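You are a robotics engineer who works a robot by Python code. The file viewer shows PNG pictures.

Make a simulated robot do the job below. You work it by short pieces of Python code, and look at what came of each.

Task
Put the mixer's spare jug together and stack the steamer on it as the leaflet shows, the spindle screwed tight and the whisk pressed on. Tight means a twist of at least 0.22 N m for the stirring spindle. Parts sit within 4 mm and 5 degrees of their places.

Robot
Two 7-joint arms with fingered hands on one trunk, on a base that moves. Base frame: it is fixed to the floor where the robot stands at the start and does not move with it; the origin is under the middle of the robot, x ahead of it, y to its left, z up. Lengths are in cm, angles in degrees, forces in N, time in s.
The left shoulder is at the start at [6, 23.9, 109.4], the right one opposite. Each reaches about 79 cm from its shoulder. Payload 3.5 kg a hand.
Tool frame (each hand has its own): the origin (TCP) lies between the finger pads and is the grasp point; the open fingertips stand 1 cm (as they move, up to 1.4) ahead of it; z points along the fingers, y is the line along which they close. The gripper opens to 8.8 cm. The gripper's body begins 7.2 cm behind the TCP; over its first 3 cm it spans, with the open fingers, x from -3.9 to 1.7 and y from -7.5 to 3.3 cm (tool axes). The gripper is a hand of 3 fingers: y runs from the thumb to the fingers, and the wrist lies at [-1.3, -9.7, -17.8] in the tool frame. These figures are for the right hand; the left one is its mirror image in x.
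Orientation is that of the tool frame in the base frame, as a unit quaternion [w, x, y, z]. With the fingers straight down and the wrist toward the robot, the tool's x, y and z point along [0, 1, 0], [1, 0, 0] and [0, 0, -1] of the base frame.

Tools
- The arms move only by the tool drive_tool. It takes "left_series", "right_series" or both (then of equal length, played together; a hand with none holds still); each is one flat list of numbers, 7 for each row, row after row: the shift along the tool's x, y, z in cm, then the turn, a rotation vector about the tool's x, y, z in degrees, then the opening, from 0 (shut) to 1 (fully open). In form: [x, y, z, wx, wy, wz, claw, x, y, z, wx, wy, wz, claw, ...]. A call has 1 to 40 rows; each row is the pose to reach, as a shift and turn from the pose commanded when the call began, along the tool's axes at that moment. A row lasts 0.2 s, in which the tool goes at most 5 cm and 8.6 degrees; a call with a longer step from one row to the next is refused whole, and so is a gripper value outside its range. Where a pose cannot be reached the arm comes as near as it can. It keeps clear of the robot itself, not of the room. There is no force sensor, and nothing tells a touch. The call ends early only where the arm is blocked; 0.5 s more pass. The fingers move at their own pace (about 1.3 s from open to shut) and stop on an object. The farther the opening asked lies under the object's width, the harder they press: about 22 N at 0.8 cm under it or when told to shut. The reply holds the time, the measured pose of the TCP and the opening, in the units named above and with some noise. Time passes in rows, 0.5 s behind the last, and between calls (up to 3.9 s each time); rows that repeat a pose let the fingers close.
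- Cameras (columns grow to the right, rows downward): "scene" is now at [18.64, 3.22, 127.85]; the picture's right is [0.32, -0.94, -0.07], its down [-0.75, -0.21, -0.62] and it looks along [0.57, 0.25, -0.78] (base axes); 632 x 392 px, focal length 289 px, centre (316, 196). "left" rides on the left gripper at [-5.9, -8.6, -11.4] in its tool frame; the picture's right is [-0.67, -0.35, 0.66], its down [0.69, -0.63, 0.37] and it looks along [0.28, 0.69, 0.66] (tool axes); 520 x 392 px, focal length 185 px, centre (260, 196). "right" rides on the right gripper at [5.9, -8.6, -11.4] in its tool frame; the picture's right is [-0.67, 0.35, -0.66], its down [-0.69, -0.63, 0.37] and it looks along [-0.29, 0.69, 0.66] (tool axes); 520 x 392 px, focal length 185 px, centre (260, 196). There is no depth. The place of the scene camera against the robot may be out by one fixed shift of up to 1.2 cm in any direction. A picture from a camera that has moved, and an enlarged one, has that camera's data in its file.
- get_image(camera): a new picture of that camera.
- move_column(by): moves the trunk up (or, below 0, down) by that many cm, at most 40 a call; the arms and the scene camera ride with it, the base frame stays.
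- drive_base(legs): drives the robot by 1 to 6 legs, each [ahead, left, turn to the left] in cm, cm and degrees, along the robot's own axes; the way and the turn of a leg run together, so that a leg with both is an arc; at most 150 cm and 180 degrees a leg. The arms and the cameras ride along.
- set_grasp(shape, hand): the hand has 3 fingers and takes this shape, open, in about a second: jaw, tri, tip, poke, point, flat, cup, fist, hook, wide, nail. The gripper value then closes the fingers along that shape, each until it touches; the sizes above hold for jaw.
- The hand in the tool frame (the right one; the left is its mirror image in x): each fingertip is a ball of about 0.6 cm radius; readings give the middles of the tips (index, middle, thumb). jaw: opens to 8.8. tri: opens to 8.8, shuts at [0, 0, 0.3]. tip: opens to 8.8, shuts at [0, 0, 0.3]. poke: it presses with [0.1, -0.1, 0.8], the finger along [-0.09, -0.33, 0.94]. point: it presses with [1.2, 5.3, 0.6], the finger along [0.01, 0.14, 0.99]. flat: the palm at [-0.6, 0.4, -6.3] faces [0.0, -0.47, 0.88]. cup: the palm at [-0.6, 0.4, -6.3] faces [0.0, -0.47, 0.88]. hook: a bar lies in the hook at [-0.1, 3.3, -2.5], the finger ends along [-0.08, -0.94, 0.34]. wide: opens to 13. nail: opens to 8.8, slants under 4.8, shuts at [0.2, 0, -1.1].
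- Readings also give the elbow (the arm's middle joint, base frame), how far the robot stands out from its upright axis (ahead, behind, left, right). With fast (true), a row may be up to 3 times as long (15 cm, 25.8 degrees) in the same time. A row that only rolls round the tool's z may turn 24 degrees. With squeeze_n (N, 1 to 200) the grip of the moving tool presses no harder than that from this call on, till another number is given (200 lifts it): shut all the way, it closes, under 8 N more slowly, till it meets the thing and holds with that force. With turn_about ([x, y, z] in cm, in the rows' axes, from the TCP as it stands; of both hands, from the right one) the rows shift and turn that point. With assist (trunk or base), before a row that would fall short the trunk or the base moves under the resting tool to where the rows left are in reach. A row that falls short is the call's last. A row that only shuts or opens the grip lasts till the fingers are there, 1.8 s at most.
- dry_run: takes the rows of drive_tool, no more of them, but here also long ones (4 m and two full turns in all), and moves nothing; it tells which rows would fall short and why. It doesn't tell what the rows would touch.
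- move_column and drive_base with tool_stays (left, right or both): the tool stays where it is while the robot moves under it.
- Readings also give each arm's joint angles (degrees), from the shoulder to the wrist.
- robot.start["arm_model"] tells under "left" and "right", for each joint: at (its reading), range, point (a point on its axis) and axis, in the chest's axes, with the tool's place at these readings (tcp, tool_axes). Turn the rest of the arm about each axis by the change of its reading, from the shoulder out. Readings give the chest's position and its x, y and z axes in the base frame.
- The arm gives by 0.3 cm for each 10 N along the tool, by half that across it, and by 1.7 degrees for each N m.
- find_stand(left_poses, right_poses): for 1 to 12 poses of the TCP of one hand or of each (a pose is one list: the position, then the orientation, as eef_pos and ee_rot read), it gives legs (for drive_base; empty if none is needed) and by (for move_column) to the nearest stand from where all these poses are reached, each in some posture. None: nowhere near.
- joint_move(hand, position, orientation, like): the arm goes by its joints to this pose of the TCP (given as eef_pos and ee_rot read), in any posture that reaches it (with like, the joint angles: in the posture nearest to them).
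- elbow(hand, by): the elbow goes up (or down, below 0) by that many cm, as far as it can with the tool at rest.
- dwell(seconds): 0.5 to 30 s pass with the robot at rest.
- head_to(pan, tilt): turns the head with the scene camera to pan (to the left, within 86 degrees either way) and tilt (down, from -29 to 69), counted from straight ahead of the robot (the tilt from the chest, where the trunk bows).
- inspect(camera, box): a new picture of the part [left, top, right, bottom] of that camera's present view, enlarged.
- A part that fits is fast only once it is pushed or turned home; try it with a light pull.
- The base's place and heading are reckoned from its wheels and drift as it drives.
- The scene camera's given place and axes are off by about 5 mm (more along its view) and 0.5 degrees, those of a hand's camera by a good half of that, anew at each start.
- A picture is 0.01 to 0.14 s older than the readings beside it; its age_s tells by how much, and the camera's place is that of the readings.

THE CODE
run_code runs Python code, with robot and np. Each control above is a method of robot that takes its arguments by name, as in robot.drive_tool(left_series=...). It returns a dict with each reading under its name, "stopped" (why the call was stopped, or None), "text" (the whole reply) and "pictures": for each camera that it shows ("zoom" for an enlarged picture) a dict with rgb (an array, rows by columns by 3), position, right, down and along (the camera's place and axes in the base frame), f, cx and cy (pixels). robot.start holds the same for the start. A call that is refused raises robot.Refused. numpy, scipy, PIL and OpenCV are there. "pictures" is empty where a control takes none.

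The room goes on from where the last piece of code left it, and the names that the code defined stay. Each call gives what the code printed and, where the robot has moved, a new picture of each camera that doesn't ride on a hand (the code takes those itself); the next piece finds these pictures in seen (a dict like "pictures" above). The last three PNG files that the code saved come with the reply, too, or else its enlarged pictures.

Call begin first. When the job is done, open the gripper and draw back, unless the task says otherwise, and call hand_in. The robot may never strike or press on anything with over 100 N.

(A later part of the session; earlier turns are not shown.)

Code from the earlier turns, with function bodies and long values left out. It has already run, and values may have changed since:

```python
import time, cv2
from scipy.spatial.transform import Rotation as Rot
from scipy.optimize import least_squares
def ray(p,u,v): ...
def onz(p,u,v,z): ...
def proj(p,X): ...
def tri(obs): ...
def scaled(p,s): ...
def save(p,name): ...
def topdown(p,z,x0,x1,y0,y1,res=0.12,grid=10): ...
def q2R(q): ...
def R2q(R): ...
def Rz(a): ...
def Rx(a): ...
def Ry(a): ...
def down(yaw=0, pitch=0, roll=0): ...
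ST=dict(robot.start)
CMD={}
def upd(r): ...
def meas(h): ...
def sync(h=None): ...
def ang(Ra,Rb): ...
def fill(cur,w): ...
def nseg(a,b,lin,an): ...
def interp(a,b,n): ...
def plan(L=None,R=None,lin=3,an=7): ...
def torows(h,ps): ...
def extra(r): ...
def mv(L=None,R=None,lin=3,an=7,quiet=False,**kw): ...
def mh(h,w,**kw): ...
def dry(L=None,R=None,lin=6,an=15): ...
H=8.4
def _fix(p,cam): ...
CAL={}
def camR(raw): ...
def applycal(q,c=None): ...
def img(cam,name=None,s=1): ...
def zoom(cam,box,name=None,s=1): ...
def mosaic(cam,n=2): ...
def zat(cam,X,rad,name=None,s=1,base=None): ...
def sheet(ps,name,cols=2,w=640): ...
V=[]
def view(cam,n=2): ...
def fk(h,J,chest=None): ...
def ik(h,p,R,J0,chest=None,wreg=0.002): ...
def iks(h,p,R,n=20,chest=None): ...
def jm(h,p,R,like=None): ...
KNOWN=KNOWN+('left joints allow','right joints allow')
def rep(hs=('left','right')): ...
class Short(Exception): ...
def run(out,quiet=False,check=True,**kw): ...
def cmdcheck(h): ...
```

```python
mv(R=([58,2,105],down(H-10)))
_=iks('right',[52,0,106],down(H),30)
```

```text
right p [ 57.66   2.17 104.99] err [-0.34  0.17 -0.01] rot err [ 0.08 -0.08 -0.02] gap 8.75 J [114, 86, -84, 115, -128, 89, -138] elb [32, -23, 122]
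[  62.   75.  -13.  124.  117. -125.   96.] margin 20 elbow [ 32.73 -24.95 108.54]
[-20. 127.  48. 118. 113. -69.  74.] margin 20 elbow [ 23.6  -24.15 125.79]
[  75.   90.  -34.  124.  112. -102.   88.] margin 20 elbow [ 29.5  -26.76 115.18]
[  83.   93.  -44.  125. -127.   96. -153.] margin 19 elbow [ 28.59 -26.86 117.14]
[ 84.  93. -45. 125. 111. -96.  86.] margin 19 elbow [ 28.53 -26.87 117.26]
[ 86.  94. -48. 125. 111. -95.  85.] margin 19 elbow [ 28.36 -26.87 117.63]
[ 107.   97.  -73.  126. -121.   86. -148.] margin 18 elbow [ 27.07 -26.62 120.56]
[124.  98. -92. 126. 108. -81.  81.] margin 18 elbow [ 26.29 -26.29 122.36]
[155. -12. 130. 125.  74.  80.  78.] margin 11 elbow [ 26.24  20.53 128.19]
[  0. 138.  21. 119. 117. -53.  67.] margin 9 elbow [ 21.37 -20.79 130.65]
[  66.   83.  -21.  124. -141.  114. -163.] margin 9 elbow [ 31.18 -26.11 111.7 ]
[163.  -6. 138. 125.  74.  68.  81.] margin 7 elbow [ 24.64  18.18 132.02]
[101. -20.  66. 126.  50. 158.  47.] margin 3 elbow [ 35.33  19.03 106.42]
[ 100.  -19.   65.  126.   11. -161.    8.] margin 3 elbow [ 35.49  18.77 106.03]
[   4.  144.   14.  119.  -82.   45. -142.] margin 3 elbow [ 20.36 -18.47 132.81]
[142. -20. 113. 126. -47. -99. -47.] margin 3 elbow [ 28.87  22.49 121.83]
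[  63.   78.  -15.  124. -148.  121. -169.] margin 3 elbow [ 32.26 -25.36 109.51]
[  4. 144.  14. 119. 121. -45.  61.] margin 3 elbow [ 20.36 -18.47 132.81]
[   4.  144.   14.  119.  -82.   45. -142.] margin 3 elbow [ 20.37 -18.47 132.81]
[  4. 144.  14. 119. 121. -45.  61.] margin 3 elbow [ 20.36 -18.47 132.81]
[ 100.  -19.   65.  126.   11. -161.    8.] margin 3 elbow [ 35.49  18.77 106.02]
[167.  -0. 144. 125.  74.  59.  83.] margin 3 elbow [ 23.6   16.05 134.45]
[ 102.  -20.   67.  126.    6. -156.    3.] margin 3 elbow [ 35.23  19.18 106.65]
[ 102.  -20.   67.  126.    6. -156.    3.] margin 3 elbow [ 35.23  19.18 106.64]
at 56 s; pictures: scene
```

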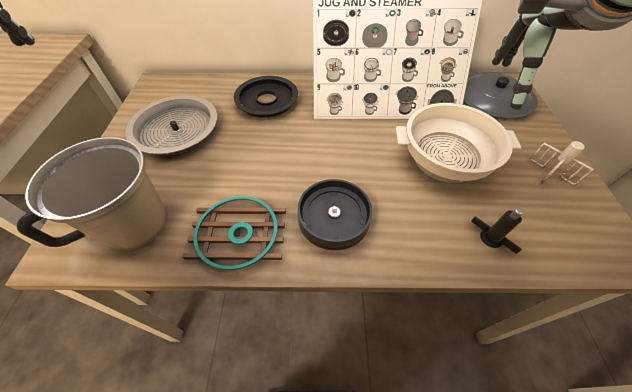

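```python
mv(R=([50,-2,110],down(H-10)))
jm('right',[50,-2,110],down(H),[75,90,-34,124,112,-102,88])
import pickle
print(len(V),[v['cam'] for v in V])
def circ(c,r,n=180,R=None):
    t=np.linspace(0,2*np.pi,n,endpoint=False); P=np.stack([r*np.cos(t),r*np.sin(t),0*t],1)
    if R is not None: P=P@R.T
    return P+np.array(c,float)
def draw(p,curves,name=None,col=(255,0,0),dots=True):
    im=p['rgb'].copy()
    for k,P in enumerate(curves):
        P=np.atleast_2d(P); w=(P-p['position'])@p['along']; uv=proj(p,P[w>0.5])
        for u,v in uv:
            if abs(u)<1e4 and abs(v)<1e4: cv2.circle(im,(int(round(u*16)),int(round(v*16))),12 if len(P)>8 else 36,col,-1,cv2.LINE_AA,4)
    if name: save(im,name)
    return im
def crop(p,X,rad,out=500):
    uv=proj(p,X); w=(np.array(X)-p['position'])@p['along']; hh=rad*p['f']/w; s=out/(2*hh)
    M=np.array([[s,0,out/2-s*uv[0]],[0,s,out/2-s*uv[1]]])
    q=dict(p); q['rgb']=cv2.warpAffine(p['rgb'],M,(out,out),flags=cv2.INTER_CUBIC); q['f']=p['f']*s; q['cx']=s*p['cx']+M[0,2]; q['cy']=s*p['cy']+M[1,2]
    return q
def rect(p,c,rad,out=500):
    res=2*rad/out
    return topdown(p,c[2],c[0]-rad,c[0]+rad,c[1]-rad,c[1]+rad,res,grid=5)
sheet([rect(V[i],[50,33,75],22) for i in (2,6,9,11,13,16)],'a.png',3,500)
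```

```text
right p [ 49.72  -1.74 109.96] err [-0.28  0.26 -0.04] rot err [ 0.08 -0.08 -0.02] gap 8.75 J [121, 100, -79, 127, -122, 99, -145] elb [25, -27, 122]
[]
right p [ 50.11  -2.   109.96] err [ 0.11  0.   -0.04] rot err [ 0.16  0.01 -0.05] gap 8.76 J [80, 97, -34, 124, 121, -102, 84] elb [26, -28, 118]
17 ['left', 'right', 'left', 'right', 'left', 'right', 'left', 'left', 'left', 'left', 'left', 'right', 'right', 'right', 'right', 'right', 'scene']
at 62 s; pictures: scene, a.png
```

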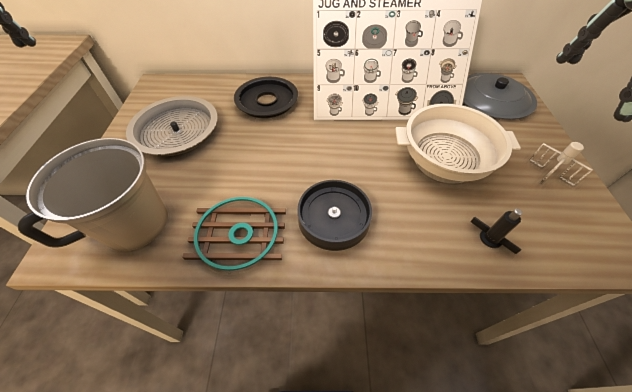

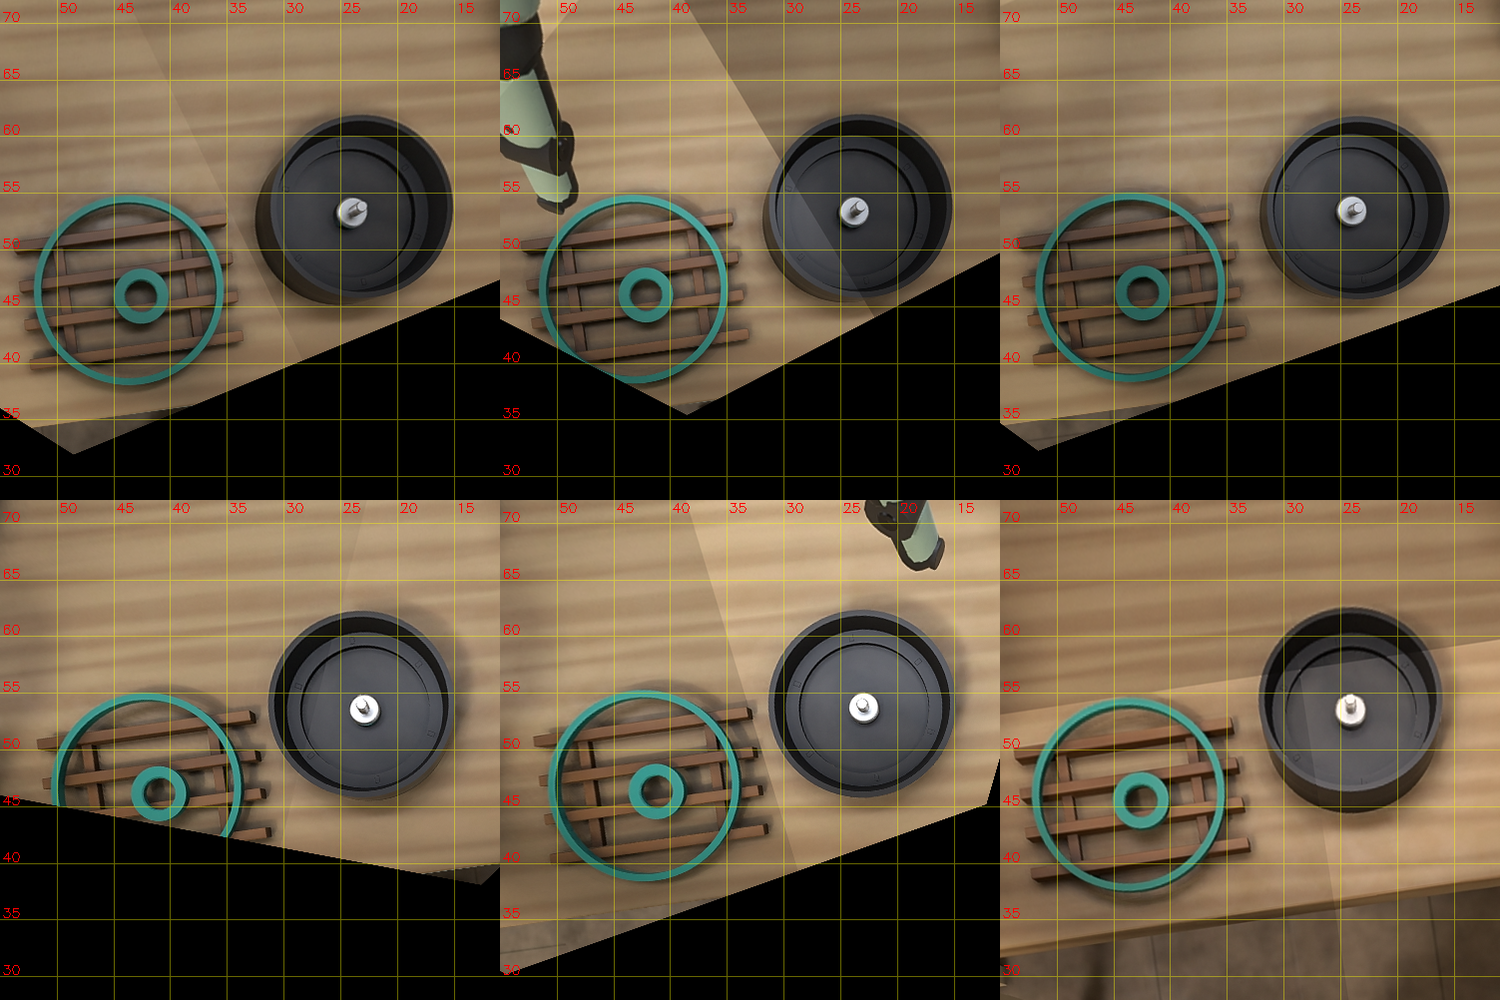

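```python
from scipy.ndimage import map_coordinates, gaussian_filter, binary_erosion
def rays(p,uv):
    d=p['along']+np.outer((uv[:,0]-p['cx'])/p['f'],p['right'])+np.outer((uv[:,1]-p['cy'])/p['f'],p['down'])
    return d/np.linalg.norm(d,axis=1)[:,None]
def onzs(p,uv,z):
    d=rays(p,uv); return p['position']+d*((z-p['position'][2])/d[:,2])[:,None]
def green(rgb):
    a=rgb.astype(float); return (a[...,1]-a[...,0])/(a.sum(-1)/3+25)
def isopts(g,lev):
    out=[]
    a=g[:,:-1]-lev;b=g[:,1:]-lev; j,i=np.nonzero(a*b<0); out.append(np.stack([i+a[j,i]/(a[j,i]-b[j,i]),j],1))
    a=g[:-1]-lev;b=g[1:]-lev; j,i=np.nonzero(a*b<0); out.append(np.stack([i,j+a[j,i]/(a[j,i]-b[j,i])],1))
    return np.vstack(out)
def segd(p,uv,c,z0,z1):
    A=onzs(p,uv,z0)[:,:2]-c; B=onzs(p,uv,z1)[:,:2]-c; D=B-A
    t=np.clip(-(A*D).sum(1)/((D*D).sum(1)+1e-12),0,1)
    return np.linalg.norm(A+D*t[:,None],axis=1), np.maximum(np.linalg.norm(A,axis=1),np.linalg.norm(B,axis=1))
def gedges(p,lev=0.12):
    g=gaussian_filter(green(p['rgb']),0.6); uv=isopts(g,lev)
    gy,gx=np.gradient(g); n=np.stack([map_coordinates(gx,uv.T[::-1],order=1),map_coordinates(gy,uv.T[::-1],order=1)],1)
    m=np.linalg.norm(n,axis=1); k=m>0.08
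    return uv[k],n[k]/m[k,None]
RING=[]
for vi,p in enumerate(V):
    uv,n=gedges(p); 
    P=onzs(p,uv,75); Q=onzs(p,uv+n*0.5,75)
    for ri,(c,r0,r1) in enumerate([((46.5,43.0),6.6,9.4),((46.1,42.0),0.3,3.4)]):
        d=np.linalg.norm(P[:,:2]-c,axis=1); dq=np.linalg.norm(Q[:,:2]-c,axis=1); k=(d>r0)&(d<r1)
        for side,kk in((1,k&(dq<d)),(0,k&(dq>d))):
            if kk.sum()>40:
                idx=np.nonzero(kk)[0]; idx=np.random.RandomState(0).choice(idx,min(len(idx),120),replace=False)
                RING.append((vi,ri,side,uv[idx]))
print([(a,b,c,len(d)) for a,b,c,d in RING])
# leaflet plane
TL=np.array([97.97,34.86,99.44]);TR=np.array([105.5,-5.5,99.0]);BL=np.array([86.,33.3,73.5])
def planeview(p,o,e1,e2,w,h,res):
    a,b=np.meshgrid(np.arange(0,w,res),np.arange(0,h,res)); P=o+a[...,None]*e1+b[...,None]*e2
    uv=proj(p,P).astype(np.float32); uv[(P-p['position'])@p['along']<=0]=-1e4
    return cv2.remap(p['rgb'],uv[...,0],uv[...,1],cv2.INTER_CUBIC)
e1=np.array([np.sin(np.radians(H)),-np.cos(np.radians(H)),0]); e2=BL-TL; e2-=e1*(e2@e1); e2/=np.linalg.norm(e2)
O=TL-3*e1-3*e2
sheet([planeview(V[i],O,e1,e2,48,36,0.06) for i in (1,2,3,6,8,16)],'a.png',3,500)
```

```text
[(0, 0, 1, 120), (0, 0, 0, 120), (0, 1, 1, 120), (0, 1, 0, 120), (1, 0, 1, 120), (1, 0, 0, 120), (1, 1, 1, 120), (1, 1, 0, 50), (2, 0, 1, 120), (2, 0, 0, 120), (2, 1, 1, 120), (2, 1, 0, 120), (4, 0, 1, 120), (4, 0, 0, 120), (4, 1, 1, 120), (4, 1, 0, 120), (5, 0, 1, 113), (5, 0, 0, 47), (6, 0, 1, 120), (6, 0, 0, 120), (6, 1, 1, 120), (6, 1, 0, 120), (7, 0, 1, 120), (7, 0, 0, 120), (7, 1, 1, 120), (7, 1, 0, 120), (8, 0, 1, 120), (8, 0, 0, 120), (8, 1, 1, 120), (8, 1, 0, 87), (9, 0, 1, 120), (9, 0, 0, 120), (9, 1, 1, 120), (9, 1, 0, 120), (10, 0, 1, 120), (10, 0, 0, 120), (10, 1, 1, 120), (10, 1, 0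, 120), (11, 0, 1, 120), (11, 0, 0, 120), (11, 1, 1, 120), (11, 1, 0, 120), (12, 0, 1, 120), (12, 0, 0, 120), (12, 1, 1, 120), (12, 1, 0, 75), (13, 0, 1, 120), (13, 0, 0, 120), (13, 1, 1, 120), (13, 1, 0, 120), (14, 0, 1, 120), (14, 0, 0, 120), (15, 0, 1, 120), (15, 0, 0, 120), (16, 0, 1, 120), (16, 0, 0, 120), (16, 1, 1, 120), (16, 1, 0, 96)]
at 62 s; pictures: a.png
```

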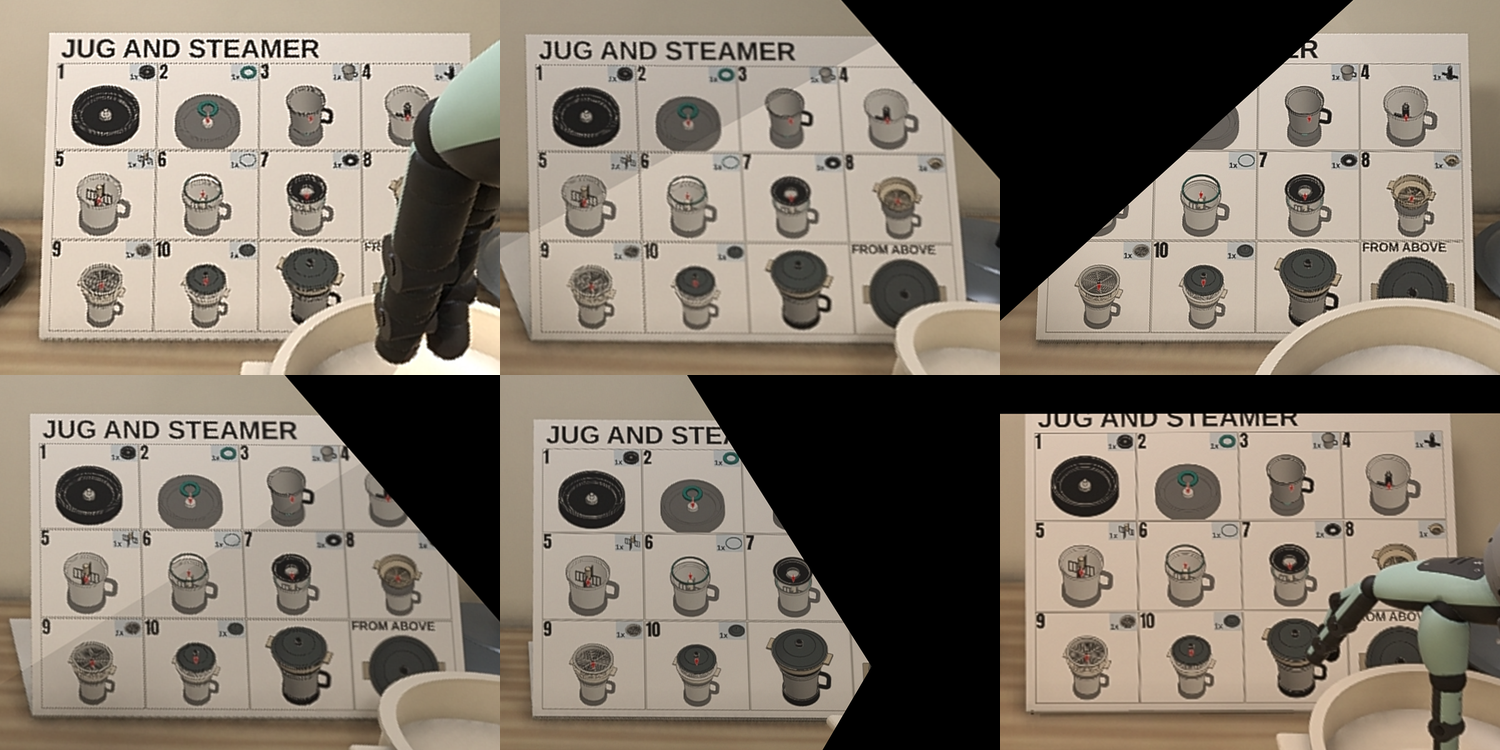

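```python
res=0.05
PV=[cv2.GaussianBlur(cv2.cvtColor(planeview(p,O,e1,e2,48,36,res),cv2.COLOR_RGB2GRAY),(0,0),1.2) for p in V]
k=48/500
LP=[]  # (pointid, view, uv)
refpts=[(1,x,y) for x,y in [(85,48),(150,48),(215,48),(290,48),(106,115),(207,115),(305,115),(150,75),(250,75),(345,75),(102,205),(203,200),(306,200),(150,163),(250,163),(350,163),(102,295),(203,295),(150,253),(250,253),(305,265),(62,160),(60,250)]]+[(2,x,y) for x,y in [(385,115),(390,200),(400,255),(435,168)]]
for pi,(rv,x,y) in enumerate(refpts):
    cx,cy=int(x*k/res),int(y*k/res); h=36
    T=PV[rv][cy-h:cy+h+1,cx-h:cx+h+1]
    for vi,p in enumerate(V):
        s=50; y0=max(0,cy-h-s); x0=max(0,cx-h-s)
        Wn=PV[vi][y0:cy+h+s+1,x0:cx+h+s+1]; m=cv2.matchTemplate(Wn,T,cv2.TM_CCOEFF_NORMED)
        j,i=np.unravel_index(m.argmax(),m.shape)
        if m[j,i]<0.88 or j in(0,m.shape[0]-1) or i in(0,m.shape[1]-1): continue
        di=.5*(m[j,i-1]-m[j,i+1])/(m[j,i-1]-2*m[j,i]+m[j,i+1]); dj=.5*(m[j-1,i]-m[j+1,i])/(m[j-1,i]-2*m[j,i]+m[j+1,i])
        X=O+(x0+i+di+h)*res*e1+(y0+j+dj+h)*res*e2
        LP.append((pi,vi,proj(p,X)))
print(len(LP),np.bincount([l[1] for l in LP]))
X0=np.array([O+x*k*e1+y*k*e2 for _,x,y in refpts])
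CAMS=['left','right','scene']; NV=len(V); NP=len(X0)
LPv={vi:(np.array([l[0] for l in LP if l[1]==vi]),np.array([l[2] for l in LP if l[1]==vi])) for vi in set(l[1] for l in LP)}
def unpack(x):
    return x[:18].reshape(3,6),x[18:18+6*NV].reshape(NV,6),x[18+6*NV:30+6*NV].reshape(2,6),x[30+6*NV:].reshape(NP,3)
def resid(x,split=False):
    c,dv,rg,X=unpack(x); P=[applycal(dict(p),c[CAMS.index(p['cam'])]+dv[i]) for i,p in enumerate(V)]
    a=[];b=[]
    for vi,ri,side,uv in RING:
        p=P[vi]; g=rg[ri]; mn,mx=segd(p,uv,g[:2],g[2],g[3]); e=(mn-g[4]) if side else (mx-g[5])
        a.append(e*p['f']/np.linalg.norm(p['position']-np.r_[g[:2],75])/0.5*0.4)
    for vi,(ids,uv) in LPv.items(): b.append(((proj(P[vi],X[ids])-uv)/0.4).ravel())
    pr=[(c/np.array([[.3]*3+[.3]*3]*2+[[1]*3+[.6]*3])).ravel(),(dv/np.array([.04]*3+[.06]*3)).ravel()]
    if split: return np.concatenate(a),np.concatenate(b),pr
    r=np.concatenate(a+b); r=np.sign(r)*np.sqrt(np.log1p(r*r))
    return np.concatenate([r]+pr)
x=np.r_[np.zeros(18+6*NV),[46.5,43,74.6,75.1,8.2,7.6],[46.1,42,74.6,75.1,2.35,1.3],X0.ravel()]
t=time.time(); sol=least_squares(resid,x,max_nfev=25,x_scale=0.1); print(time.time()-t)
c,dv,rg,X=unpack(sol.x); print(c);print(rg);print(dv)
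a,b,pr=resid(sol.x,True); print(np.median(abs(a))/0.8,np.median(abs(b))*0.4)
print('sd',np.sqrt(np.diag(np.linalg.inv(sol.jac.T@sol.jac)))[:18].reshape(3,6))
```

```text
233 [ 4 23 24 15 13 18 23  7 17 18  6  9  7  8  9 12 20]
36.579596519470215
[[-0.1   0.02 -0.04  0.12  0.09 -0.25]
 [-0.31 -0.25  0.3   0.12  0.02  0.06]
 [ 0.89  0.29  0.28  0.07 -0.18  0.38]]
[[46.72 43.47 73.32 73.84  8.68  7.99]
 [46.18 42.36 73.34 73.75  2.55  1.42]]
[[-0.    0.03 -0.02 -0.04  0.01  0.  ]
 [-0.01  0.02 -0.05  0.02 -0.   -0.05]
 [ 0.01 -0.05  0.05 -0.04  0.02 -0.01]
 [ 0.01  0.02 -0.   -0.03  0.    0.03]
 [-0.01  0.    0.01 -0.01 -0.01 -0.01]
 [ 0.01 -0.01  0.05 -0.01  0.07  0.01]
 [-0.    0.02 -0.07  0.09 -0.03  0.04]
 [ 0.    0.08  0.06 -0.1  -0.01  0.01]
 [-0.04 -0.03 -0.01  0.03  0.01  0.  ]
 [ 0.03 -0.08 -0.04  0.11  0.04 -0.06]
 [ 0.01  0.02  0.02 -0.05 -0.01  0.01]
 [-0.03 -0.01 -0.11  0.02 -0.07  0.03]
 [ 0.05  0.01  0.    0.04  0.06 -0.07]
 [-0.03  0.01  0.05 -0.02 -0.05  0.05]
 [ 0.02 -0.02  0.01 -0.03  0.04  0.02]
 [-0.04 -0.02  0.04 -0.   -0.05 -0.02]
 [ 0.    0.    0.    0.   -0.    0.  ]]
0.1535420135811822 0.03628035370408611
sd [[0.06 0.05 0.05 0.06 0.05 0.05]
 [0.06 0.05 0.06 0.06 0.06 0.05]
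 [0.1  0.15 0.11 0.13 0.1  0.09]]
at 62 s; pictures: none, as the robot has not moved
```

```python
for i,cn in enumerate(CAMS): CAL[cn]=c[i].copy()
for i,p in enumerate(V): applycal(p,CAL[p['cam']]+dv[i])
RG=rg.copy()
def prep(p,sig=0.7):
    if p.get('_g') is None or p['_g'][0].shape[:2]!=p['rgb'].shape[:2] or p.get('_gid')!=id(p['rgb']):
        a=np.log(gaussian_filter(p['rgb'].astype(np.float32),(sig,sig,0))+20); gy,gx=np.gradient(a,axis=(0,1)); p['_g']=(gx,gy); p['_gid']=id(p['rgb'])
    return p['_g']
def edgeresp(p,P,T):
    gx,gy=prep(p); uv=proj(p,P); t=proj(p,P+T*0.01)-uv; t/=np.linalg.norm(t,axis=-1,keepdims=True)+1e-12
    sh=uv.shape[:-1]; u=uv[...,0].reshape(-1,sh[-1]).astype(np.float32); v=uv[...,1].reshape(-1,sh[-1]).astype(np.float32)
    out=[]
    GX=np.vstack([cv2.remap(gx,u[i:i+30000],v[i:i+30000],cv2.INTER_LINEAR) for i in range(0,len(u),30000)]).reshape(sh+(3,))
    GY=np.vstack([cv2.remap(gy,u[i:i+30000],v[i:i+30000],cv2.INTER_LINEAR) for i in range(0,len(u),30000)]).reshape(sh+(3,))
    gn=np.linalg.norm(GX*(-t[...,1:2])+GY*t[...,0:1],axis=-1); gt=np.linalg.norm(GX*t[...,0:1]+GY*t[...,1:2],axis=-1)
    return np.sqrt(np.maximum(gn-2*gt,0))
def profile(ps,c,r1,z0,z1,res=0.05,n=48,r0=0.2):
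    t=np.linspace(0,2*np.pi,n,endpoint=False); U=np.stack([np.cos(t),np.sin(t),0*t],1); T=np.stack([-np.sin(t),np.cos(t),0*t],1)
    rs=np.arange(r0,r1,res); zs=np.arange(z1,z0,-res)
    P=np.r_[c[:2],0]+rs[None,:,None,None]*U+zs[:,None,None,None]*np.array([0,0,1.])
    return sum(edgeresp(p,P,T).mean(-1) for p in ps)/len(ps),rs,zs
def showprof(M,rs,zs,name=None,s=None,npk=14):
    s=s or max(1,int(min(1100/M.shape[1],800/M.shape[0])))
    im=cv2.applyColorMap((np.clip((M-M.min())/(M.max()-M.min()),0,1)*255).astype(np.uint8),cv2.COLORMAP_INFERNO)[...,::-1]
    im=cv2.resize(im,None,fx=s,fy=s,interpolation=cv2.INTER_CUBIC); res=rs[1]-rs[0]
    for r in range(int(np.ceil(rs[0])),int(rs[-1])+1): x=int(((r-rs[0])/res+.5)*s); cv2.line(im,(x,0),(x,8),(0,255,0)); cv2.putText(im,str(r),(x,20),0,0.45,(0,255,0))
    for z in range(int(np.ceil(zs[-1])),int(zs[0])+1): y=int(((zs[0]-z)/res+.5)*s); cv2.line(im,(0,y),(8,y),(0,255,0)); cv2.putText(im,str(z),(10,y+4),0,0.45,(0,255,0))
    from scipy.ndimage import maximum_filter
    j,i=np.nonzero(M==maximum_filter(M,5)); o=np.argsort(-M[j,i])[:npk]
    print('peaks (r,z,val):',[(round(float(rs[i[k]]),2),round(float(zs[j[k]]),2),round(float(M[j[k],i[k]]),2)) for k in o])
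    if name: save(im,name)
    return im
from scipy.optimize import minimize
def cscore(ps,c,rz,n=120,R=None):
    t=np.linspace(0,2*np.pi,n,endpoint=False); U=np.stack([np.cos(t),np.sin(t),0*t],1); T=np.stack([-np.sin(t),np.cos(t),0*t],1)
    rz=np.atleast_2d(rz); P=rz[:,0,None,None]*U+rz[:,1,None,None]*np.array([0,0,1.])
    if R is not None: P=P@R.T; T=T@R.T
    P=P+np.r_[c,0][:3]
    return sum(edgeresp(p,P,T).mean() for p in ps)/len(ps)
def cfit(ps,x0,span=0.4,N=400,seed=0,fixr=False):
    x0=np.array(x0,float); rs=np.random.RandomState(seed); m=np.array([1,1,0 if fixr else 1,1])
    f=lambda x:-cscore(ps,x[:2],[x0[2] if fixr else x[2],x[3]])
    C=[x0]+[x0+rs.uniform(-span,span,4)*m for _ in range(N)]; C.sort(key=f); best=None
    for s in C[:3]:
        o=minimize(f,s,method='Nelder-Mead',options=dict(initial_simplex=np.vstack([s,s+np.eye(4)*0.06]),xatol=2e-3,fatol=1e-5))
        if best is None or o.fun<best.fun: best=o
    if fixr: best.x[2]=x0[2]
    return best.x,-best.fun
def sees(p,X,m=20):
    uv=proj(p,X); return (np.array(X)-p['position'])@p['along']>3 and m<uv[0]<p['rgb'].shape[1]-m and m<uv[1]<p['rgb'].shape[0]-m
BV=[V[i] for i in (1,2,4,5,6,7,9,11,12,13,14,15,16)]
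xb,sc=cfit(BV,[53.7,23.5,1.25,74],0.7); print(xb,sc)
M,rs_,zs_=profile(BV,xb[:2],9,70.5,78,0.04); showprof(M,rs_,zs_,'a.png')
```

```text
[53.65 23.45  1.26 74.6 ] 0.6741463508013469
peaks (r,z,val): [(1.28, 74.56, 0.67), (7.4, 75.96, 0.56), (6.96, 74.36, 0.51), (7.92, 75.92, 0.47), (5.8, 74.28, 0.43), (0.36, 76.0, 0.42), (5.76, 73.88, 0.38), (1.48, 74.0, 0.34), (7.68, 75.48, 0.31), (7.44, 76.56, 0.3), (8.04, 72.32, 0.28), (0.48, 74.68, 0.27), (6.48, 72.84, 0.25), (0.52, 75.8, 0.25)]
at 62 s; pictures: a.png
```

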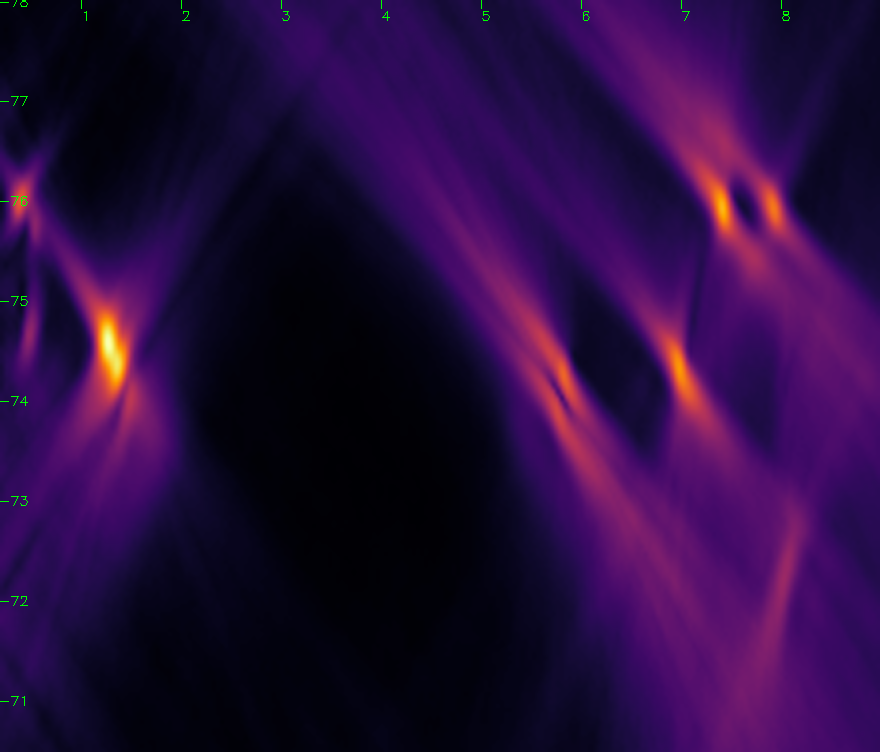

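```python
FOOT=np.array(xb[:2])
JV=[];SV=[];WV=[]
def shots():
    upd(robot.dwell(seconds=0.5))
    JV.append(zat('left',[45,64,81],16)); SV.append(zat('right',[54,-9.5,76],8)); WV.append(zat('right',[76,-29,76],9))
mv(L=([50,70,106],down(H)),R=([57,-14,96],down(H)))
shots()
mv(L=([56,66,104],down(H-30,10)),R=([66,-22,96],down(H-10,0)))
shots()
mv(L=([46,74,104],down(H-20,-10)),R=([58,-24,92],down(H+10,-15)))
shots()
JV.append(zat('scene',[45,64,81],16)); SV.append(zat('scene',[54,-9.5,76],8)); WV.append(zat('scene',[76,-29,76],9))
sheet(JV+SV+WV,'a.png',4,400)
```

```text
left p [ 50.2   69.83 105.9 ] err [ 0.2  -0.17 -0.1 ] rot err [-0.16 -0.01 -0.05] gap 8.79 J [57, 61, 8, 93, 103, -131, 60] elb [20, 70, 103]
right p [ 56.93 -14.09  95.84] err [-0.07 -0.09 -0.16] rot err [0.15 0.17 0.04] gap 8.76 J [51, 107, -42, 112, 100, -56, 47] elb [22, -30, 118]
left p [ 56.11  65.98 103.99] err [ 0.11 -0.02 -0.01] rot err [ 0.31 -0.07 -0.03] gap 8.79 J [74, 51, -1, 67, 108, -138, 32] elb [28, 66, 106]
right p [ 65.82 -21.99  95.93] err [-0.18  0.01 -0.07] rot err [ 0.    0.   -0.02] gap 8.76 J [59, 91, -42, 82, 101, -68, 40] elb [27, -28, 112]
left p [ 45.94  74.15 104.07] err [-0.06  0.15  0.07] rot err [ 0.06 -0.36  0.21] gap 8.79 J [44, 56, 31, 93, 110, -127, 28] elb [17, 70, 97]
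right p [ 58.01 -23.8   91.66] err [ 0.01  0.2  -0.34] rot err [-0.19 -0.09 -0.04] gap 8.76 J [34, 114, -50, 99, 162, -15, -49] elb [19, -30, 120]
at 69 s; pictures: scene, a.png
```

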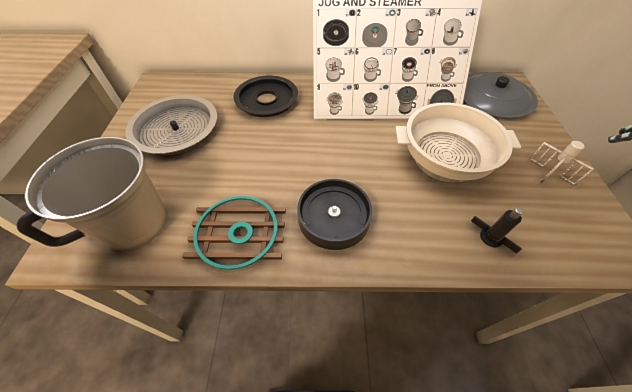

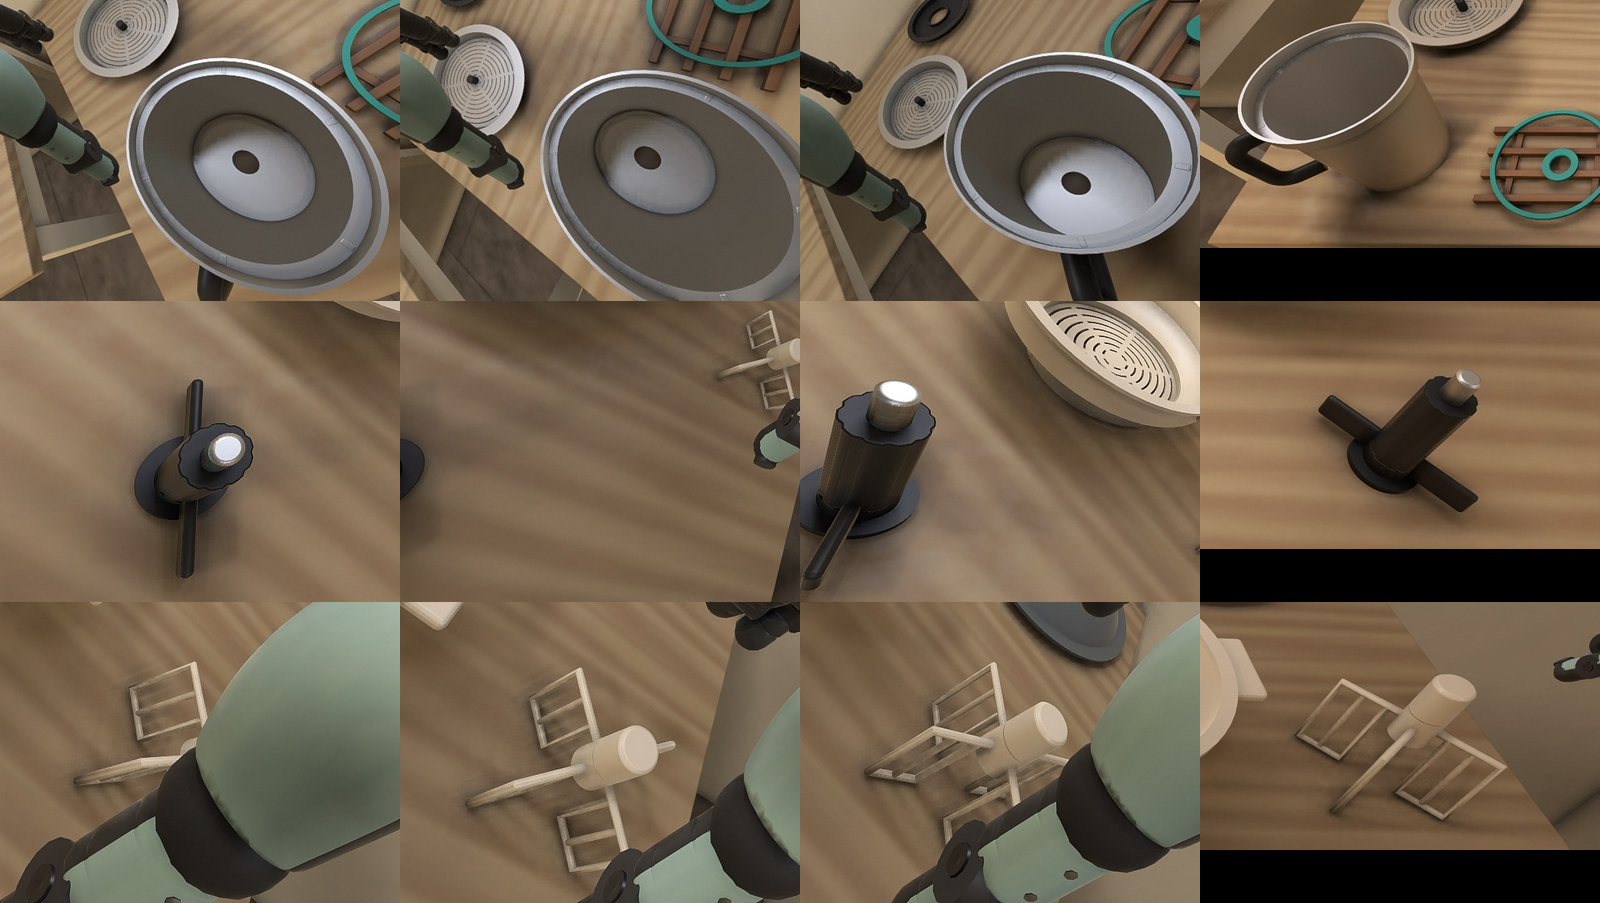

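```python
def sh(ps,k,x,y,cols,w):
    p=ps[k]; s=p['rgb'].shape[1]/w; return (p,(x%w)*s,y*s)
X1=tri([sh(JV,0,245,162,4,400),sh(JV,1,648,158,4,400),sh(JV,2,1076,183,4,400)]); print('jug hole',X1)
X2=tri([sh(SV,0,228,448-301,4,400),sh(SV,2,897,392-301,4,400),sh(SV,3,1468,377-301,4,400)]); print('spindle top',X2)
X3=tri([sh(WV,1,640,749-602,4,400),sh(WV,2,1052,723-602,4,400),sh(WV,3,1455,686-602,4,400)]); print('whisk top',X3)
JVV=JV+[V[0],V[10]]
xj,sc=cfit(JVV,[X1[0][0],X1[0][1],1.4,X1[0][2]],0.3); print(xj,sc)
M,rs_,zs_=profile(JVV,xj[:2],11,70.5,92,0.06); a=showprof(M,rs_,zs_,'a.png')
SVV=[SV[0],SV[2],SV[3],V[3]]
xs,sc=cfit(SVV,[X2[0][0],X2[0][1],0.55,X2[0][2]],0.15); print(xs,sc)
M,rs_,zs_=profile(SVV,xs[:2],6,70.5,84,0.04); b=showprof(M,rs_,zs_,'b.png')
```

```text
jug hole (array([45.97, 66.61, 72.73]), [0.09, 0.05, 0.05])
spindle top (array([ 53.43, -10.1 ,  82.49]), [0.09, 0.1, 0.02])
whisk top (array([ 74.63, -28.68,  81.23]), [0.06, 0.05, 0.02])
[46.06 66.63  1.43 72.37] 0.668991068405588
peaks (r,z,val): [(1.46, 72.32, 0.66), (7.88, 87.38, 0.5), (8.96, 88.82, 0.48), (9.26, 88.88, 0.48), (9.2, 88.4, 0.36), (8.78, 87.26, 0.35), (6.5, 72.62, 0.32), (9.08, 87.32, 0.26), (8.96, 86.06, 0.25), (8.12, 88.1, 0.23), (9.32, 86.12, 0.22), (9.44, 85.58, 0.21), (5.96, 75.2, 0.21), (9.44, 85.34, 0.2)]
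[ 53.4  -10.15   0.66  82.4 ] 0.4001333376050168
peaks (r,z,val): [(0.64, 82.4, 0.39), (1.48, 80.52, 0.32), (0.68, 82.8, 0.25), (2.28, 72.4, 0.25), (2.28, 71.96, 0.25), (1.44, 72.4, 0.17), (0.72, 81.04, 0.16), (0.76, 81.88, 0.15), (0.68, 80.8, 0.15), (1.48, 72.72, 0.14), (1.52, 73.44, 0.14), (0.64, 80.4, 0.13), (1.32, 81.44, 0.13), (1.56, 73.72, 0.13)]
at 69 s; pictures: a.png, b.png
```

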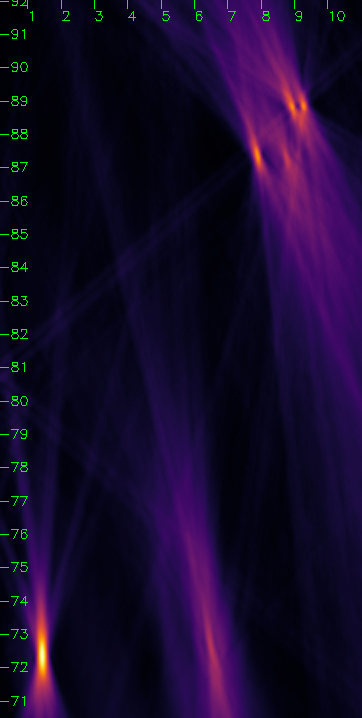

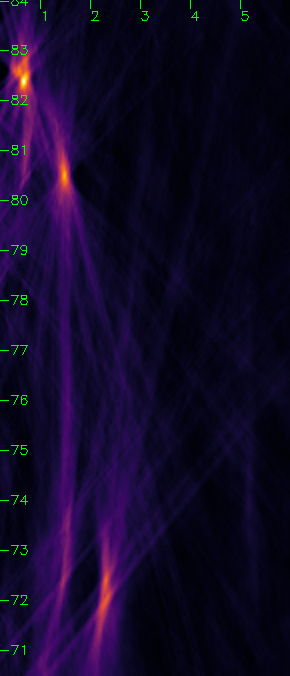

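```python
JUG0=np.array(xj[:2]); SP0=np.array(xs[:2])
mv(L=([48,50,106],down(H)),R=([56,-8,102],down(H)))
mv(L=([46.2,42.4,90],down(H)))
TIPS={}
def grip(h,g,n=1,**kw):
    p,R,_=CMD[h]; return run({h:[(p,R,g)]*n},quiet=True,check=False,**kw)
def tipsw(h):
    p,R=meas(h); return p+np.array(ST[h+'_fingertips'])@R.T
for g in (0.8,0.7,0.6,0.5,0.4,0.3,0.2,0.1,0.0):
    grip('left',g,2); print(g,ST['left_finger_gap'],ST['left_fingertips']); TIPS[('left','jaw',g)]=np.array(ST['left_fingertips'])
grip('left',0.7,2)
a=zat('scene',[43,42,98],16,'a.png',2)
b=img('right','b.png',2)
```

```text
left p [ 47.84  49.97 105.86] err [-0.16 -0.03 -0.14] rot err [0.15 0.17 0.04] gap 8.79 J [73, 65, -23, 119, 114, -132, 103] elb [24, 70, 108]
right p [ 55.81  -8.08 102.04] err [-0.19 -0.08  0.04] rot err [-0.17  0.15  0.2 ] gap 8.76 J [0, 141, 2, 112, 123, -34, 41] elb [22, -21, 131]
left p [46.01 42.4  89.79] err [-0.19  0.   -0.21] rot err [ 0.07  0.09 -0.05] gap 8.79 J [56, 50, -35, 130, 85, -128, 111] elb [24, 66, 97]
0.8 6.96 [[-0.45, 3.84, 0.39], [0.89, 4.11, 0.25], [-0.04, -3.62, 0.28]]
0.7 6.08 [[-0.47, 3.6, 0.45], [0.86, 3.69, 0.27], [0.07, -3.78, 0.19]]
0.6 5.25 [[-0.49, 3.24, 0.43], [0.92, 3.35, 0.36], [-0.08, -3.32, 0.31]]
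0.5 4.44 [[-0.52, 2.74, 0.36], [0.89, 2.75, 0.35], [-0.03, -2.91, 0.33]]
0.4 3.48 [[-0.57, 2.41, 0.32], [0.92, 2.42, 0.22], [0.03, -2.23, 0.21]]
0.3 2.43 [[-0.5, 1.95, 0.26], [0.9, 2.0, 0.3], [0.06, -1.87, 0.26]]
0.2 1.78 [[-0.46, 1.38, 0.3], [0.81, 1.49, 0.27], [-0.03, -1.39, 0.21]]
0.1 0.96 [[-0.55, 0.78, 0.31], [0.87, 1.02, 0.39], [-0.03, -0.76, 0.15]]
0.0 0.0 [[-0.55, 0.06, 0.29], [0.76, 0.13, 0.16], [0.16, -0.14, 0.08]]
at 85 s; pictures: scene, a.png, b.png
```

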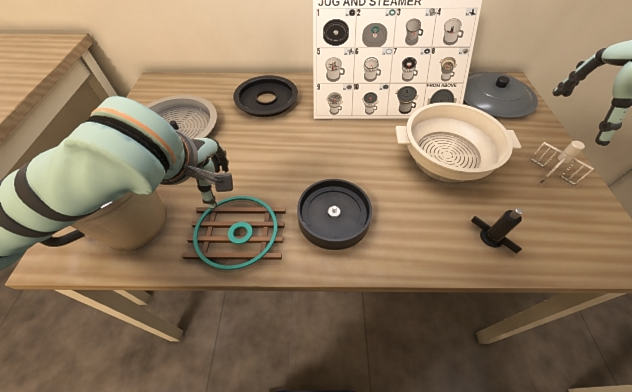

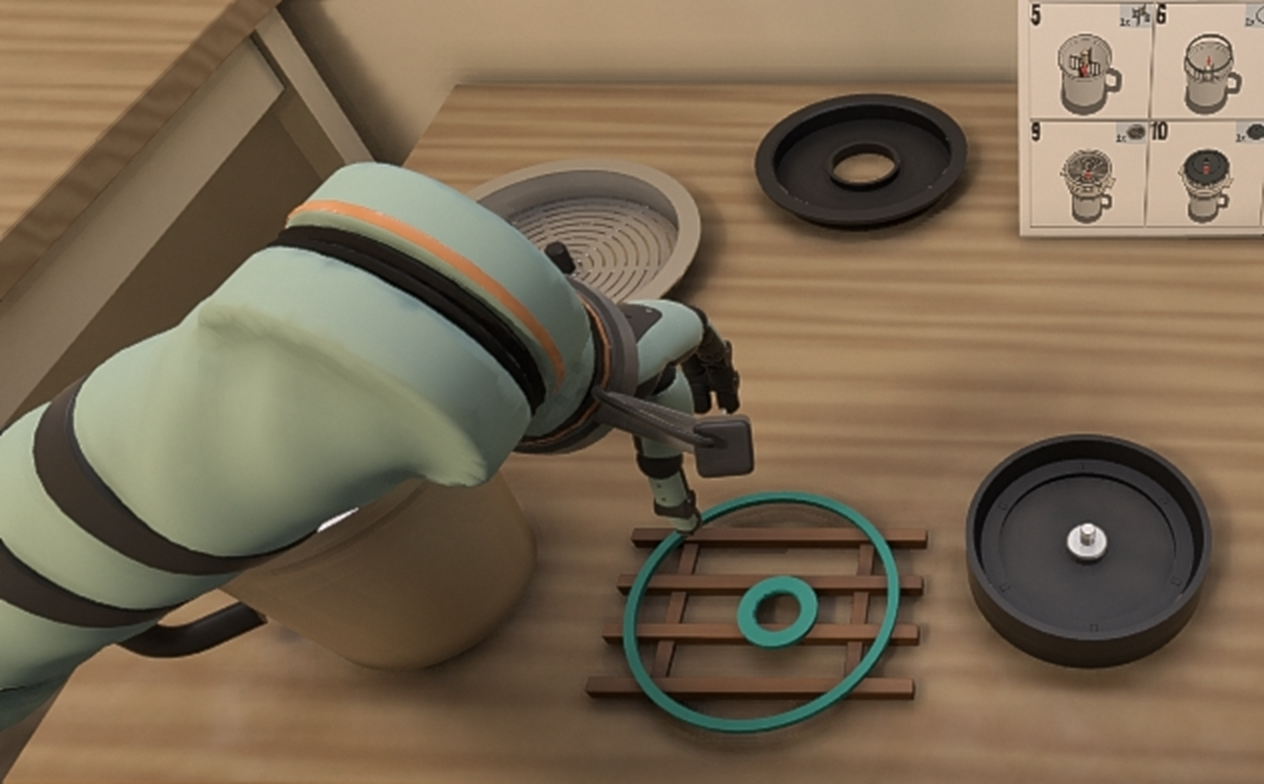

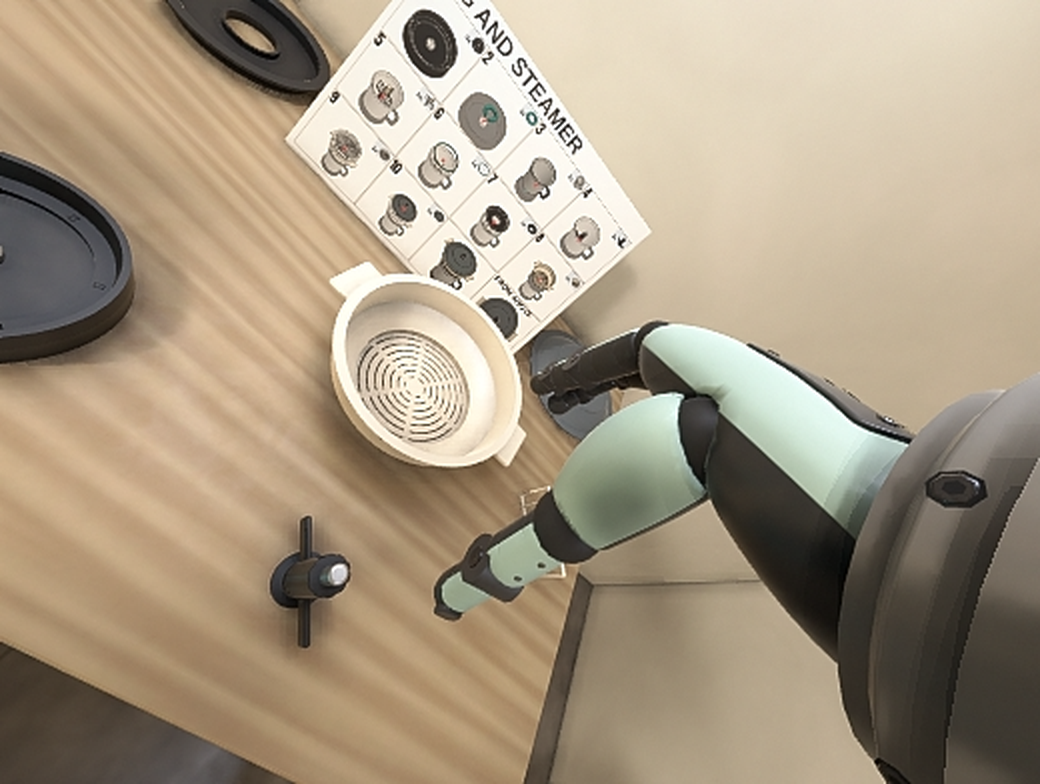

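```python
def elbow(h,by):
    r=upd(robot.elbow(hand=h,by=by)); print(extra(r)); rep([h])
def fine(h,p,R,it=4,tol=0.05,atol=0.2,**kw):
    # steer the measured pose onto (p,R) by correcting the command
    p=np.array(p,float)
    for k in range(it):
        q,Q=meas(h); e=p-q; er=Rot.from_matrix(R@Q.T).as_rotvec()
        if np.linalg.norm(e)<tol and np.degrees(np.linalg.norm(er))<atol: break
        if np.linalg.norm(e)>0.8 or np.degrees(np.linalg.norm(er))>2.5: print('fine: big error',e,np.degrees(er)); break
        c=CMD[h]; run({h:[(c[0]+0.8*e,Rot.from_rotvec(0.8*er).as_matrix()@c[1],c[2])]},quiet=True,check=False,**kw)
    q,Q=meas(h); print(h,'fine',k,'err',q-p,np.degrees(Rot.from_matrix(Q@R.T).as_rotvec()),'cmd-off',CMD[h][0]-p)
elbow('left',8)
SE=np.r_[RG[1,:2],73.55]
mv(L=([SE[0],SE[1],78],down(H)),lin=2)
fine('left',[SE[0],SE[1],78],down(H))
a=zat('left',[SE[0],SE[1],75.5],6)
save(draw(scaled(a,2),[circ([SE[0],SE[1],73.75],2.52),circ([SE[0],SE[1],73.75],1.44),tipsw('left'),tipsw('left')-[0,0,4.1]]),'a.png')
save(rect(a,[SE[0],SE[1],73.33],7,700),'b.png')
print(tipsw('left'))
```

```text
[]
left p [46.03 42.37 89.84] err [-0.17 -0.03 -0.16] rot err [0.07 0.09 0.04] gap 6.13 J [69, 61, -52, 130, 82, -110, 113] elb [25, 68, 104]
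left p [46.32 42.42 78.01] err [0.14 0.06 0.01] rot err [-0.01  0.16 -0.21] gap 6.13 J [54, 54, -58, 122, 57, -97, 106] elb [22, 67, 97]
left fine 3 err [-0.11 -0.09  0.01] [ 0.1  -0.24 -0.12] cmd-off [-0.15 -0.02  0.02]
[[49.79 42.32 77.63]
 [49.46 43.64 77.63]
 [42.29 41.73 77.83]]
at 90 s; pictures: scene, a.png, b.png
```

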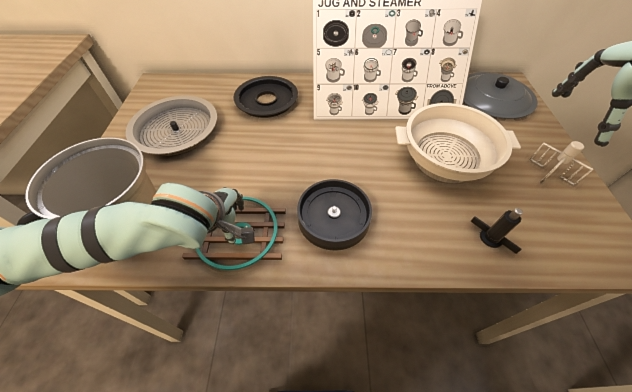

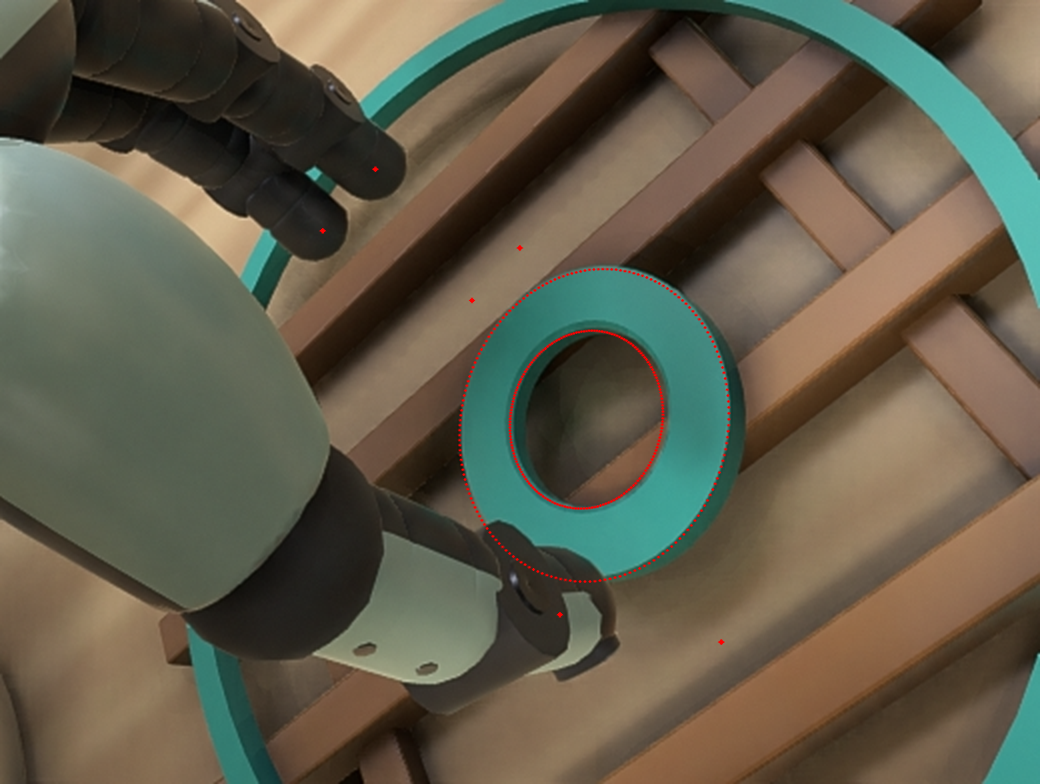

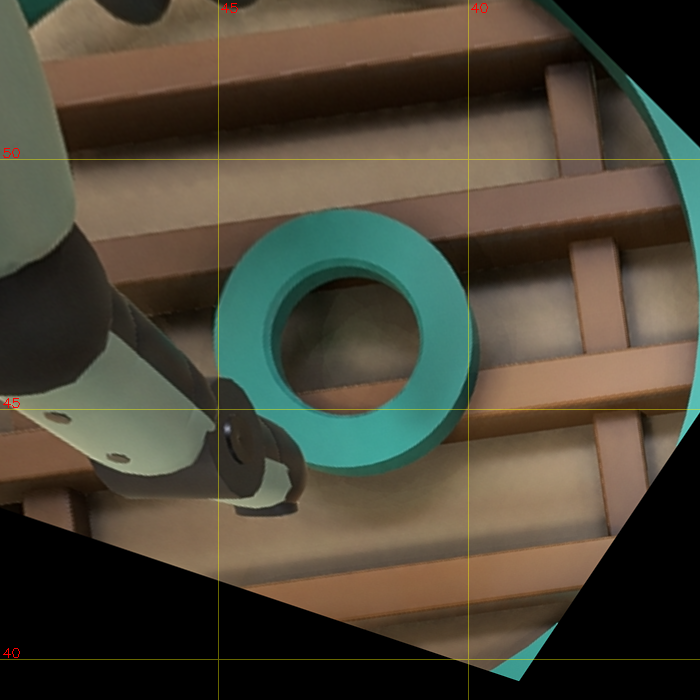

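```python
Rg=down(H)
P=np.r_[SE[:2],73.92]+Rg@np.array([-0.15,0.45,0])
grip('left',0.74,2)
mv(L=(P+[0,0,1.5],Rg),lin=1)
fine('left',P+[0,0,1.5],Rg,it=2)
off=CMD['left'][0]-(P+[0,0,1.5])
print(tipsw('left'))
mv(L=(P+off,None),lin=0.5)
print(tipsw('left'))
a=zat('left',[SE[0],SE[1],74],5)
grip('left',0.0,3,squeeze_n=6); print(ST['left_finger_gap'],ST['left_fingertips']); rep(['left'])
print(tipsw('left'))
b=zat('left',[SE[0],SE[1],74],5)
sheet([a,b],'a.png',2,640)
```

```text
left p [46.78 42.3  75.32] err [ 0.13  0.03 -0.1 ] rot err [ 0.09 -0.07 -0.12] gap 6.48 J [52, 52, -60, 119, 52, -94, 104] elb [22, 66, 95]
left fine 1 err [-0.05  0.17  0.04] [ 0.09 -0.07  0.52] cmd-off [-0.08  0.03  0.05]
[[50.5  42.55 75.04]
 [50.14 43.88 75.01]
 [42.8  41.81 75.21]]
left p [46.56 42.31 73.89] err [-0.01  0.01 -0.08] rot err [0.37 0.04 0.22] gap 6.48 J [51, 52, -61, 118, 49, -92, 104] elb [21, 66, 95]
[[50.46 42.41 73.48]
 [50.11 43.74 73.45]
 [42.76 41.7  73.63]]
4.34 [[-0.45, 2.91, 0.34], [0.81, 2.82, 0.25], [0.02, -2.89, 0.29]]
left p [46.57 42.32 73.93] err [-0.    0.02 -0.04] rot err [0.37 0.04 0.22] gap 4.34 J [51, 52, -61, 118, 49, -92, 104] elb [21, 66, 95]
[[49.52 42.32 73.6 ]
 [49.23 43.55 73.7 ]
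 [43.71 41.9  73.63]]
at 95 s; pictures: scene, a.png
```

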